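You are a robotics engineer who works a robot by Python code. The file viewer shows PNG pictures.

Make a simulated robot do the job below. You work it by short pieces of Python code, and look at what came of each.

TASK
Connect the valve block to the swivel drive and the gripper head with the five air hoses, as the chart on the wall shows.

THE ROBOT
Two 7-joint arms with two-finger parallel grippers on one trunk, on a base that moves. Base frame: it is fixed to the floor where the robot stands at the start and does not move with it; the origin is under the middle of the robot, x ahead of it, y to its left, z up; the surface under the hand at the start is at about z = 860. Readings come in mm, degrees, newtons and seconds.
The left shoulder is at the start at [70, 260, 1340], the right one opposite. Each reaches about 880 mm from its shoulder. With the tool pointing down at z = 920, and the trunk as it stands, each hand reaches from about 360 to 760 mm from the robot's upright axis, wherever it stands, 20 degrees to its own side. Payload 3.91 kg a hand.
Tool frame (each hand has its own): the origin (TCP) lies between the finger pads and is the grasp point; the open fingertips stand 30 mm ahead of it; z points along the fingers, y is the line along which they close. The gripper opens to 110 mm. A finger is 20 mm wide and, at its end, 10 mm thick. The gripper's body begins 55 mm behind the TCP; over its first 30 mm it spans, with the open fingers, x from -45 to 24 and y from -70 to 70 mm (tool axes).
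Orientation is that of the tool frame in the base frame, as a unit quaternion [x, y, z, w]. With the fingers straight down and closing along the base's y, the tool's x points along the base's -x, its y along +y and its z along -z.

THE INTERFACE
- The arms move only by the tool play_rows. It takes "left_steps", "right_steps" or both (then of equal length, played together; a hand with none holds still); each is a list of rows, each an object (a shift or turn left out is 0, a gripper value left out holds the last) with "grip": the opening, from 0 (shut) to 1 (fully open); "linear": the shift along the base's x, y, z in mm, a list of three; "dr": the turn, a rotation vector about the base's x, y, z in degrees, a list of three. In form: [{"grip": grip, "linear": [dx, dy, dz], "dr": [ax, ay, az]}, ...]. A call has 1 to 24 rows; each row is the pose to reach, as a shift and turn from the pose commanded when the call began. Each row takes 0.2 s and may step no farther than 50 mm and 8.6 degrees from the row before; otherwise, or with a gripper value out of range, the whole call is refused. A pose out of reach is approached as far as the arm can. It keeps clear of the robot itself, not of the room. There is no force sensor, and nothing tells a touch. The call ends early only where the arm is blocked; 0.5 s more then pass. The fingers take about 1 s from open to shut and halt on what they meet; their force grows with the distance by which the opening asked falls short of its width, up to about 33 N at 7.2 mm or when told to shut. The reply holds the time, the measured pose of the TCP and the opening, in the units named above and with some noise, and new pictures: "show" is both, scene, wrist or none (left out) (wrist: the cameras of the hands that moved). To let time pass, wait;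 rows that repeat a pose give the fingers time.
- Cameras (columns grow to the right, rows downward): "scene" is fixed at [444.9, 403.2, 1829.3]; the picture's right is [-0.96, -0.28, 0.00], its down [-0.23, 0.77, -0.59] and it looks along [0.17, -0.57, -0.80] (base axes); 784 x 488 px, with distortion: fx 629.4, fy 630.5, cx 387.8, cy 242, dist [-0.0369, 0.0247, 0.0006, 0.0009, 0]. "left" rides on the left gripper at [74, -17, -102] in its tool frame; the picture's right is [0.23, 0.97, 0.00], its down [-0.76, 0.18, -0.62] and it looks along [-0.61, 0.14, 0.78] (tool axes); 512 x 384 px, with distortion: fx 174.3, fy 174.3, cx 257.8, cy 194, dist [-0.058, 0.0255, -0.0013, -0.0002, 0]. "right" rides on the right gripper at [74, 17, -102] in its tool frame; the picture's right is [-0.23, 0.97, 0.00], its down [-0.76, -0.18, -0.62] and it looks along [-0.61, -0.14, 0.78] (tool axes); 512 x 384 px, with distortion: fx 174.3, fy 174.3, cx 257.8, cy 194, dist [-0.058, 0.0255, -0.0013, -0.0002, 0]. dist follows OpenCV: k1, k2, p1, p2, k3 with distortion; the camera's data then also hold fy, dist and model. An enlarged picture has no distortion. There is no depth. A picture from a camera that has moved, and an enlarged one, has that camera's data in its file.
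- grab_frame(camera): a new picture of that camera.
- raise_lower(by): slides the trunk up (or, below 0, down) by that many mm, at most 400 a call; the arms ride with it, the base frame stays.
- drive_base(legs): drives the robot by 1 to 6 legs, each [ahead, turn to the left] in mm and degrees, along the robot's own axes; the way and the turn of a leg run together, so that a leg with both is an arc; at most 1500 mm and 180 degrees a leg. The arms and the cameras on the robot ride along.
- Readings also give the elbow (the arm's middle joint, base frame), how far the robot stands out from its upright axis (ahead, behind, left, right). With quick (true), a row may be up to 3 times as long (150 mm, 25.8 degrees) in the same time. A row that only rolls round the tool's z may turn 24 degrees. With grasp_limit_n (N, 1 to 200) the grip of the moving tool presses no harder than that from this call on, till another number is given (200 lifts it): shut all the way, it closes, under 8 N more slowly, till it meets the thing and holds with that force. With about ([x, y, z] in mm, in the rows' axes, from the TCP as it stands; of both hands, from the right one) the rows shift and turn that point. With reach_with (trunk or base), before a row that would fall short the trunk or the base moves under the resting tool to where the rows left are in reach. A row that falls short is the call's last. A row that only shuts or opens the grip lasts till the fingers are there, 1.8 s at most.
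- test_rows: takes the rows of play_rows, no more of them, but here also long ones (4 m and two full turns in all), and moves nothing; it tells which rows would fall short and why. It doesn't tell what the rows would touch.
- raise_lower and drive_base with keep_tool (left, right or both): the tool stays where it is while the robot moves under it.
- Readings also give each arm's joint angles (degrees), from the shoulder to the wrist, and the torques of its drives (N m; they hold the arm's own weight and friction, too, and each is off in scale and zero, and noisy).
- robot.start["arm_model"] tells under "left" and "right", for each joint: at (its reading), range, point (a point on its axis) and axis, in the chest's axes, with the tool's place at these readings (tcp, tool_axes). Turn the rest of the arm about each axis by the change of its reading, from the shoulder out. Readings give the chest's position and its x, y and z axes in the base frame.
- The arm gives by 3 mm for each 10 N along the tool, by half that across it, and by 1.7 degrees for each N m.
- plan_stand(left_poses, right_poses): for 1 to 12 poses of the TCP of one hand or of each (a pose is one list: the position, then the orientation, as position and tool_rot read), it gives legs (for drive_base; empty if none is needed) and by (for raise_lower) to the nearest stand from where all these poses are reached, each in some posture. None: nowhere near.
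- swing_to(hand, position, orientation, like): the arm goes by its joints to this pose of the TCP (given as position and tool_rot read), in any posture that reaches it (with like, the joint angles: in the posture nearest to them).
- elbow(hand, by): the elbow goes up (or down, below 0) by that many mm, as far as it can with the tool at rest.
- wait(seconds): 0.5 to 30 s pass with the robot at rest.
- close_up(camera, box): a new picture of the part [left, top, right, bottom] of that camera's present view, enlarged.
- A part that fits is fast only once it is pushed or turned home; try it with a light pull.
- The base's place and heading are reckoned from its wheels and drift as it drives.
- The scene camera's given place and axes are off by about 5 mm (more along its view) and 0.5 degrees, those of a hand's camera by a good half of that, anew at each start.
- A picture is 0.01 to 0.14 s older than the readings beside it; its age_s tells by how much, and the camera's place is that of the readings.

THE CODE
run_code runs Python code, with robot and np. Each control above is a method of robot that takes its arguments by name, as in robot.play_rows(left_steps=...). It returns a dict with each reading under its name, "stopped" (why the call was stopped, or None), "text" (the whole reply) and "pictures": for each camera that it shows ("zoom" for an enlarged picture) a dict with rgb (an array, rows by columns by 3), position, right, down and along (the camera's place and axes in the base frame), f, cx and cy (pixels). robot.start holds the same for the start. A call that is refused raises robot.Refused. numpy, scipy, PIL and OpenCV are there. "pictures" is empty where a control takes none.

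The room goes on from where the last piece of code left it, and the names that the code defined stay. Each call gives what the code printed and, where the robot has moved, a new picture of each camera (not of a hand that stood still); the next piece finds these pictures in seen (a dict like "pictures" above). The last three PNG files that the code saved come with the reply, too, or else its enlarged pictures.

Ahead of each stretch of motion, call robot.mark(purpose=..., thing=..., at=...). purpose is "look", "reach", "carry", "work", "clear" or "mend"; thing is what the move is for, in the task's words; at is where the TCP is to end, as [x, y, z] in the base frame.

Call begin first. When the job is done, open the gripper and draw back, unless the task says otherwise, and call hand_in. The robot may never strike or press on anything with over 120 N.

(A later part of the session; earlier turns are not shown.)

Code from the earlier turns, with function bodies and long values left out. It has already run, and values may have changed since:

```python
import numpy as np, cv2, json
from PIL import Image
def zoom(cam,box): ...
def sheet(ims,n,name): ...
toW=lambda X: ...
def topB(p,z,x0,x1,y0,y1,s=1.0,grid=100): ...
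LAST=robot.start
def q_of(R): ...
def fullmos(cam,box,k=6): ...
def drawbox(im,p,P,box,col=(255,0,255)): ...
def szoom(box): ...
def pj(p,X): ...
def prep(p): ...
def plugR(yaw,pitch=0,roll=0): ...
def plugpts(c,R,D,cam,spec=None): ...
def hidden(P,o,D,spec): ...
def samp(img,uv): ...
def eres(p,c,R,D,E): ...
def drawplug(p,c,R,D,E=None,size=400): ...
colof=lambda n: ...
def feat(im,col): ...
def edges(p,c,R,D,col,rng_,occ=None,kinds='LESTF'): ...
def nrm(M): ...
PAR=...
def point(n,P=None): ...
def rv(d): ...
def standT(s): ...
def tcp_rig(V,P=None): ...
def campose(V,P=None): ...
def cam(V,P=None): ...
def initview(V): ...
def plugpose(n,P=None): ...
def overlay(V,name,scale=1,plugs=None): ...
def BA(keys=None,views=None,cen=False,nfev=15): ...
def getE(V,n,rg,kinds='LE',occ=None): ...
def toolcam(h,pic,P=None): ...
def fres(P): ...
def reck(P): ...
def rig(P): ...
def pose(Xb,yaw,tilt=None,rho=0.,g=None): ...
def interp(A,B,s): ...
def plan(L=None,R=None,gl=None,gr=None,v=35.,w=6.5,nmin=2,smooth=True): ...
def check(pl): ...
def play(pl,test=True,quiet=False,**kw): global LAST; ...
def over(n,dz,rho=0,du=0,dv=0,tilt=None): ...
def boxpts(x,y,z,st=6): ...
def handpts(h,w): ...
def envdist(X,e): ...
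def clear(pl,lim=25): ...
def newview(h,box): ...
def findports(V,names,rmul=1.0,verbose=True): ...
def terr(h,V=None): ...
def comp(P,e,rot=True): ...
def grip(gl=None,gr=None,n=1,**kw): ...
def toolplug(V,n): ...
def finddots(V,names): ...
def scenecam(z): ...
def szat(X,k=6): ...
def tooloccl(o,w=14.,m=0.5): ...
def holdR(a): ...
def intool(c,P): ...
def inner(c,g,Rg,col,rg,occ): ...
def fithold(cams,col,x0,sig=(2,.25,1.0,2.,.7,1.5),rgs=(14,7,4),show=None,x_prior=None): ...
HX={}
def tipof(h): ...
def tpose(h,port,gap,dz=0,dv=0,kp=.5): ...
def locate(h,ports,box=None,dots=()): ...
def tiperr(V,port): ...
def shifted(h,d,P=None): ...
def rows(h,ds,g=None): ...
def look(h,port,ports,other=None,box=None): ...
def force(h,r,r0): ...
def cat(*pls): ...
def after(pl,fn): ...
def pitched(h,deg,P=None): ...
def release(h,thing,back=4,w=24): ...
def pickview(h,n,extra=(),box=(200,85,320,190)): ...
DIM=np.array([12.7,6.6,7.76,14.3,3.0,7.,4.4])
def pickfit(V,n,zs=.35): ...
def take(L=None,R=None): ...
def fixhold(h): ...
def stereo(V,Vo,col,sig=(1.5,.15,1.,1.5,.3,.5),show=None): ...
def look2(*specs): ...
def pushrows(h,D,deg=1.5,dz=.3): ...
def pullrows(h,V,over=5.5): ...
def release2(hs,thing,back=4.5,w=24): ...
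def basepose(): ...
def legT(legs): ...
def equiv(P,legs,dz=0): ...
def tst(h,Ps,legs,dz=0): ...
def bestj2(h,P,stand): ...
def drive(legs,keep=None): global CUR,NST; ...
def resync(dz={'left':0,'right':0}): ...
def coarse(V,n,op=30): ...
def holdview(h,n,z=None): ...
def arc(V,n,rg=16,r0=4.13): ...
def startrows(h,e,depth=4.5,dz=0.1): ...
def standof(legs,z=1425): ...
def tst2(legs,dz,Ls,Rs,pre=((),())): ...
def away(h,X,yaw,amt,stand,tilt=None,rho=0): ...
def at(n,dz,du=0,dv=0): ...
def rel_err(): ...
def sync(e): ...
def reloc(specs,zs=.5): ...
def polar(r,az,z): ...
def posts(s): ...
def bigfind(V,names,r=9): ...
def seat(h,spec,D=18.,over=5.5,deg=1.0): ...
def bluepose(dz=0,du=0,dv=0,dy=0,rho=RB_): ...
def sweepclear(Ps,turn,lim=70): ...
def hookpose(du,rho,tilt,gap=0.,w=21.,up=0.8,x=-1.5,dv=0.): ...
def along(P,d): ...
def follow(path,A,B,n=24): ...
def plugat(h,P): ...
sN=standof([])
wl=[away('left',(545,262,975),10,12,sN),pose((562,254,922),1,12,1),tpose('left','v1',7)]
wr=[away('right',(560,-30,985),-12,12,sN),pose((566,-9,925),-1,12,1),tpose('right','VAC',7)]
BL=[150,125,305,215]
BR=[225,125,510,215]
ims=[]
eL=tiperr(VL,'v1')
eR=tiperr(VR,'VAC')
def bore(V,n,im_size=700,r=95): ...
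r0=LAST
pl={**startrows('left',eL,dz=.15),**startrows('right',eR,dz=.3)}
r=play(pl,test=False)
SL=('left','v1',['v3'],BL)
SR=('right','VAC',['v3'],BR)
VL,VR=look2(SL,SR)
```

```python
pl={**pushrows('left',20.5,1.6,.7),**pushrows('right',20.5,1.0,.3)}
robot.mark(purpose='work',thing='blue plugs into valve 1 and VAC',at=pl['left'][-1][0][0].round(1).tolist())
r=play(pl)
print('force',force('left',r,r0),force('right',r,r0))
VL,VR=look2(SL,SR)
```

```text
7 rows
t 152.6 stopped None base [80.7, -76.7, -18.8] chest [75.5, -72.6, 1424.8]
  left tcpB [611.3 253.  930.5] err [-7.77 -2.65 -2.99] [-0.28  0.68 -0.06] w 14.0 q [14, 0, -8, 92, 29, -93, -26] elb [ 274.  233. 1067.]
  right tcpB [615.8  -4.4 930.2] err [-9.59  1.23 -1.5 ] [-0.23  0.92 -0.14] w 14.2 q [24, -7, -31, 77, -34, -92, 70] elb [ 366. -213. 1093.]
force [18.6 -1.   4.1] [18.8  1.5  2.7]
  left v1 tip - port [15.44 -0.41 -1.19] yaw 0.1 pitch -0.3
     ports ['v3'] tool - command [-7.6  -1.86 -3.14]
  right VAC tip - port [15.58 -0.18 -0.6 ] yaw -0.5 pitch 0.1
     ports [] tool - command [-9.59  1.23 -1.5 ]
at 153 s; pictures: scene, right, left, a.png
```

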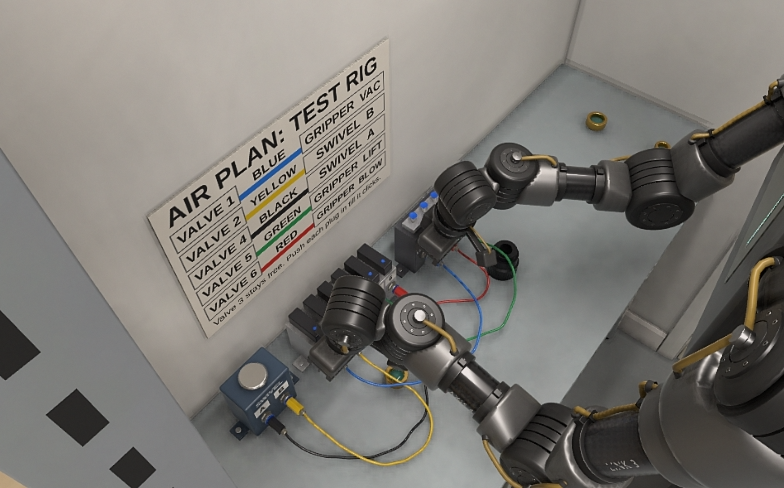

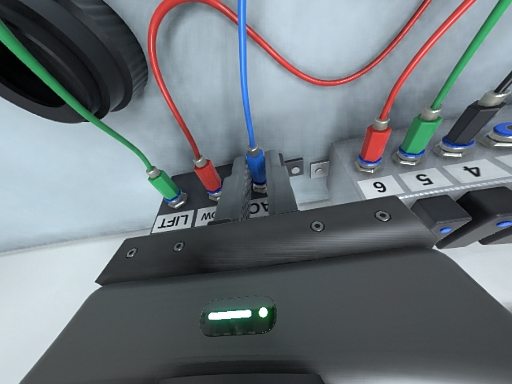

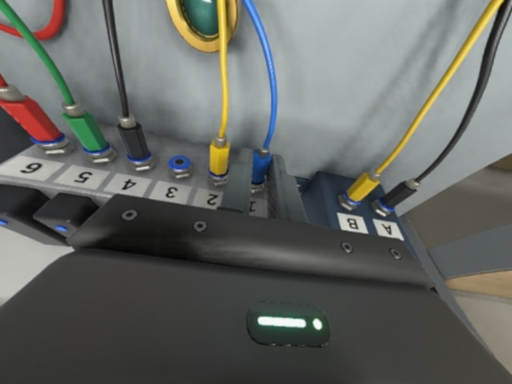

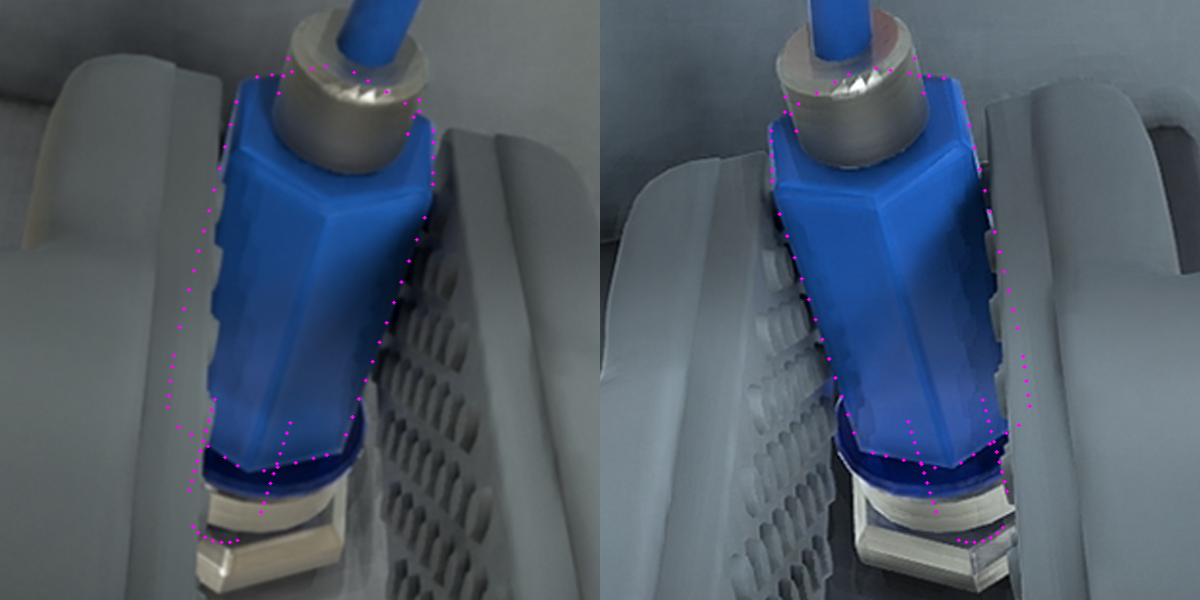

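```python
im1=np.array(Image.open('a.png'))
pl={**pullrows('left',VL,6.5),**pullrows('right',VR,6.0)}
robot.mark(purpose='work',thing='blue plugs, light pull to check',at=pl['left'][-1][0][0].round(1).tolist())
r=play(pl,test=False)
print('force',force('left',r,r0),force('right',r,r0))
VL,VR=look2(SL,SR)
sheet([im1,np.array(Image.open('a.png'))],1,'a.png')
```

```text
4 rows
t 153.7 stopped None base [81.5, -77.0, -18.9] chest [85.9, -76.7, 1426.2]
  left tcpB [610.3 253.9 930.7] err [ 5.39 -1.68 -2.79] [-0.07 -0.33 -0.06] w 14.0 q [12, 0, -8, 94, 29, -92, -26] elb [ 266.  232. 1061.]
  right tcpB [613.7  -4.5 930.3] err [ 3.94  1.3  -1.4 ] [-0.01 -0.1  -0.28] w 14.2 q [23, -6, -32, 80, -34, -92, 71] elb [ 361. -221. 1091.]
force [-2.7 -1.4  0.3] [-8.2 -0.9  3.6]
  left v1 tip - port [14.72 -0.08 -0.34] yaw 0.1 pitch 0.7
     ports ['v3'] tool - command [ 5.31 -1.56 -2.93]
  right VAC tip - port [13.98 -0.15  0.09] yaw -0.6 pitch 1.1
     ports [] tool - command [ 3.94  1.3  -1.4 ]
at 154 s; pictures: scene, a.png
```

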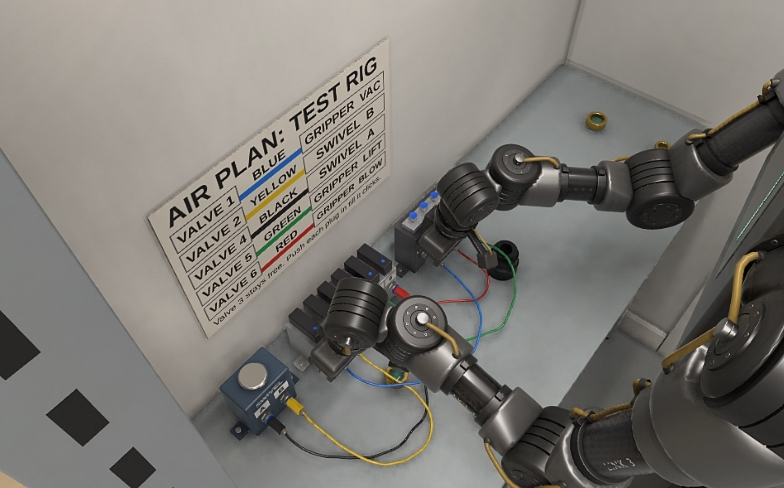

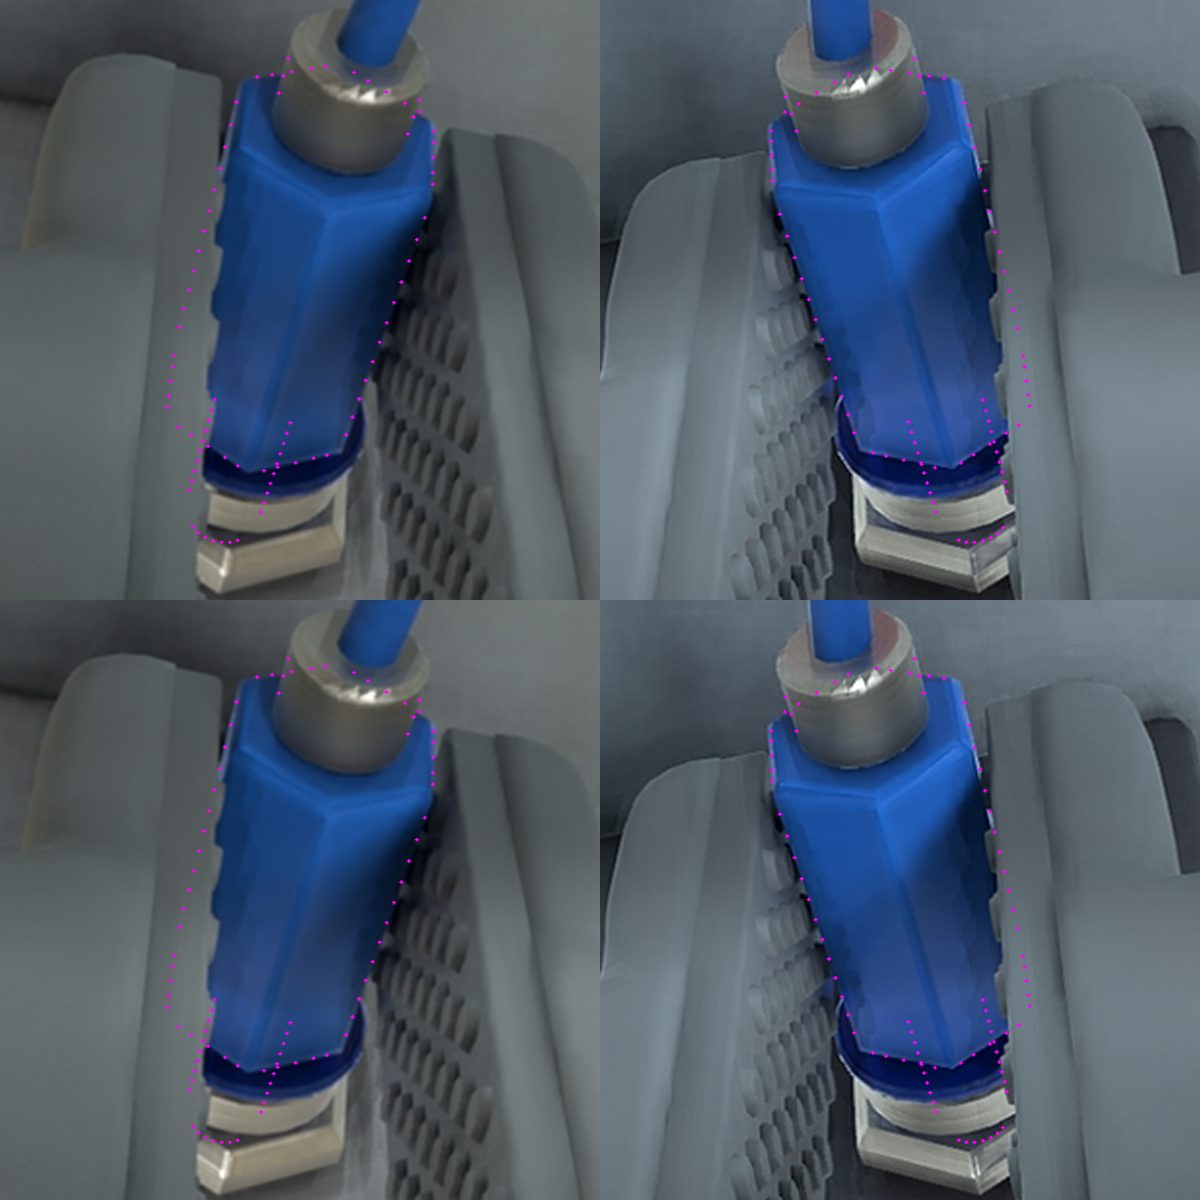

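```python
sN=standof([])
rel={h:[(shifted(h,(b,0,0)),None)]+[(shifted(h,(b,0,0)),w/110.)]*3+[(shifted(h,(b+d[0],0,d[1])),w/110.) for d in((-1,6),(-5,18),(-11,36))] for h,b,w in(('left',3.8,21),('right',3.6,24))}
endL=away('left',(490,290,1020),5,24,sN);endR=away('right',(505,-110,1020),-8,22,sN)
pl=after(rel,lambda:plan(L=[away('left',(565,262,985),1,9,sN),endL],R=[away('right',(565,-30,985),-2,9,sN),endR],gl=[40,70],gr=[40,70],v=36,w=6))
print(len(pl['left']),check(pl));clear(pl,12)
robot.mark(purpose='clear',thing='blue hose',at=endL[0].round(1).tolist())
r=play(pl)
```

```text
14 every row is in reach
clearance {('left', 'finger', 'ports'): (6.1, 0), ('left', 'finger', 'p_v2'): (7.4, 4), ('right', 'finger', 'ports'): (3.1, 3)}
14 rows
t 157.6 stopped None base [81.0, -76.8, -18.8] chest [83.4, -74.8, 1425.0]
  left tcpB [ 477.   287.  1038.8] err [ 0.36 -2.61 -2.07] [-0.15 -0.22 -0.22] w 70.1 q [-12, 22, -18, 137, 29, -86, -1] elb [ 101.  357. 1073.]
  right tcpB [ 494.1 -110.6 1040.9] err [-1.31  1.13 -1.04] [ 0.23  0.23 -0.09] w 69.2 q [1, 12, -34, 133, -21, -98, 71] elb [ 229. -349. 1050.]
at 158 s; pictures: scene, right, left
```

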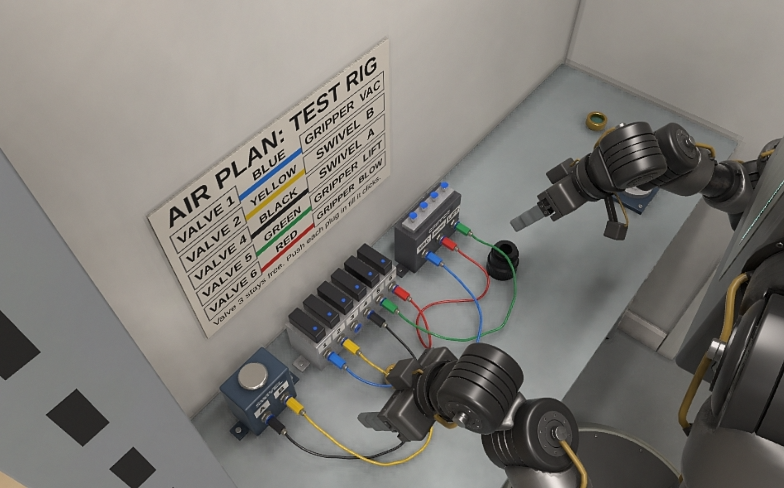

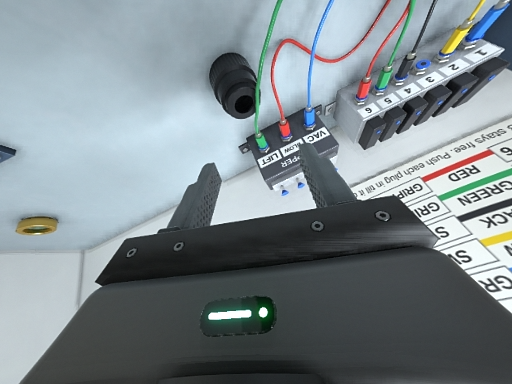

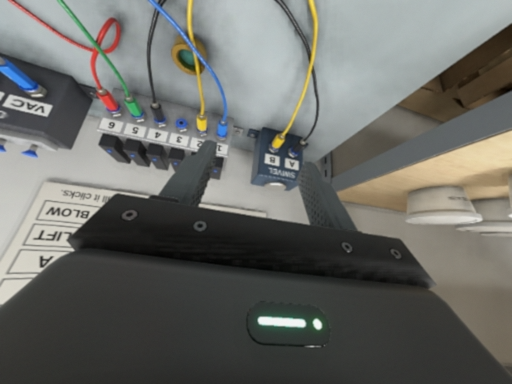

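```python
zs=[szat(toW([625,165,905]),5.5)['rgb'],szat(toW([625,-50,910]),6)['rgb'],szat(toW([625,365,905]),6)['rgb'],zoom('scene',[140,30,420,345])['rgb']]
sheet([cv2.resize(z,(784,488)) for z in zs],2,'a.png')
now=robot.grab_frame(camera='scene')['pictures']['scene']['rgb'];st=robot.start['pictures']['scene']['rgb']
sheet([cv2.resize(x[40:488,200:760],None,fx=1.6,fy=1.6,interpolation=cv2.INTER_CUBIC) for x in(st,now)],2,'b.png')
z1=zoom('left',[85,75,245,160])['rgb'];z2=zoom('right',[235,85,345,165])['rgb'];z3=zoom('left',[245,115,335,185])['rgb']
sheet([cv2.resize(z,(640,480)) for z in(z1,z2,z3)],3,'c.png')
```

```text
at 158 s; pictures: a.png, b.png, c.png
```

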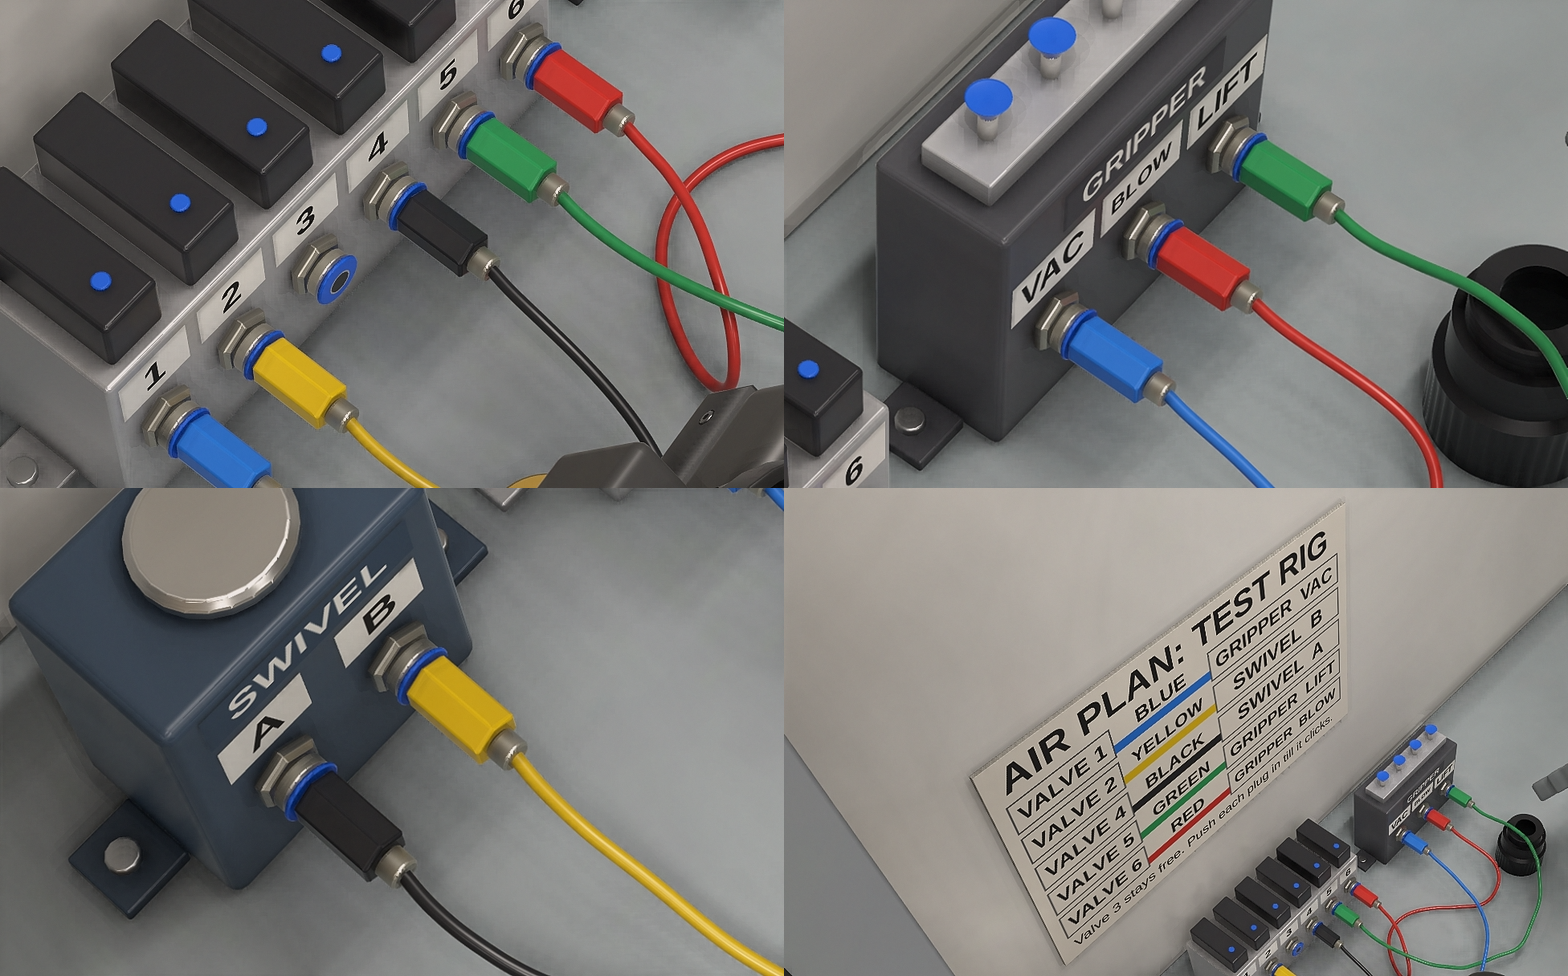

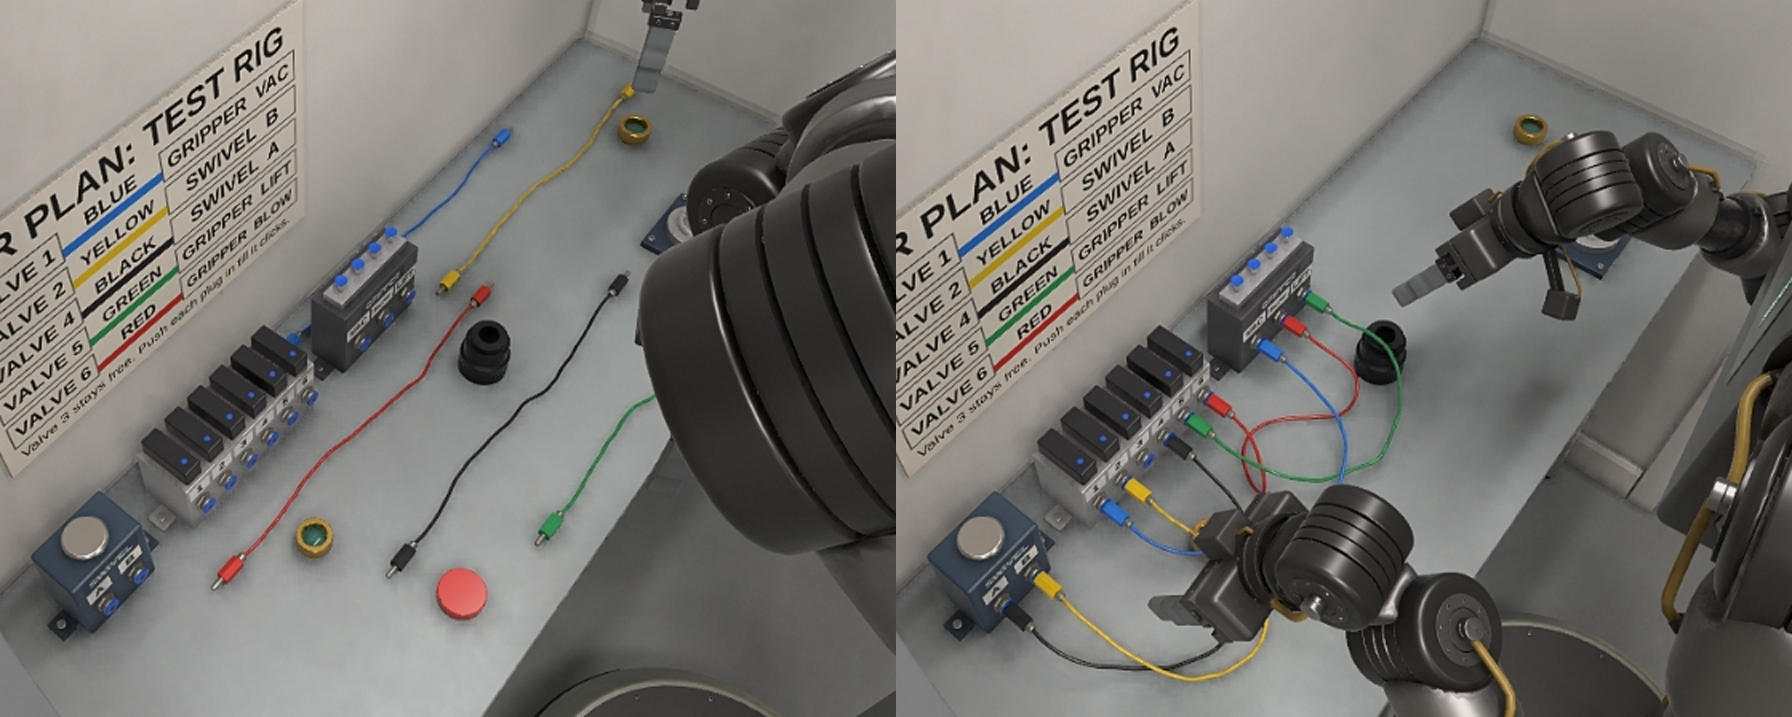

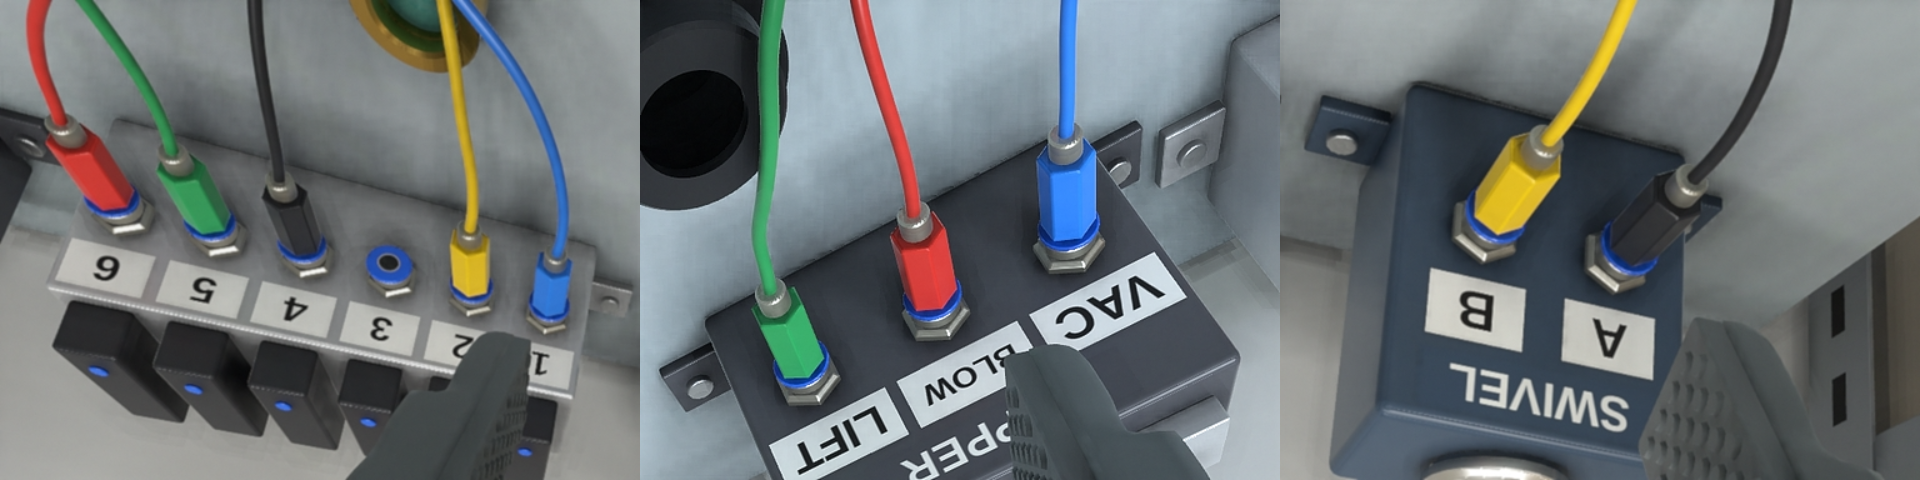

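```python
V=newview('left',[130,0,260,100]);c=cam(V)
im=topB(c,878,480,600,140,260,5,20)
an=np.linspace(0,6.283,40)
for a in an: cv2.circle(im,(int((260-200-19*np.cos(a))*5),int((600-534.6-19*np.sin(a))*5)),2,(255,0,255),-1)
z=szat(toW([400,150,865]),4)['rgb']
sheet([cv2.resize(im,(600,600)),cv2.resize(z[:,148:636],(600,600))],2,'a.png')
```

```text
at 158 s; pictures: a.png
```

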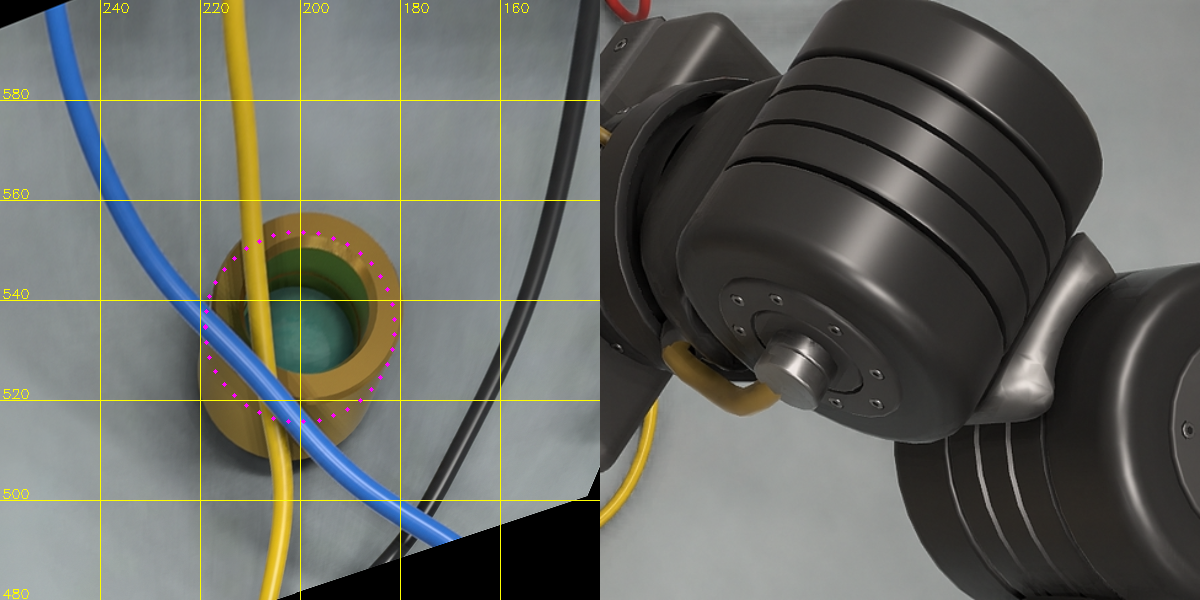

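Request:
hand_in()

```text
Handed in.
```

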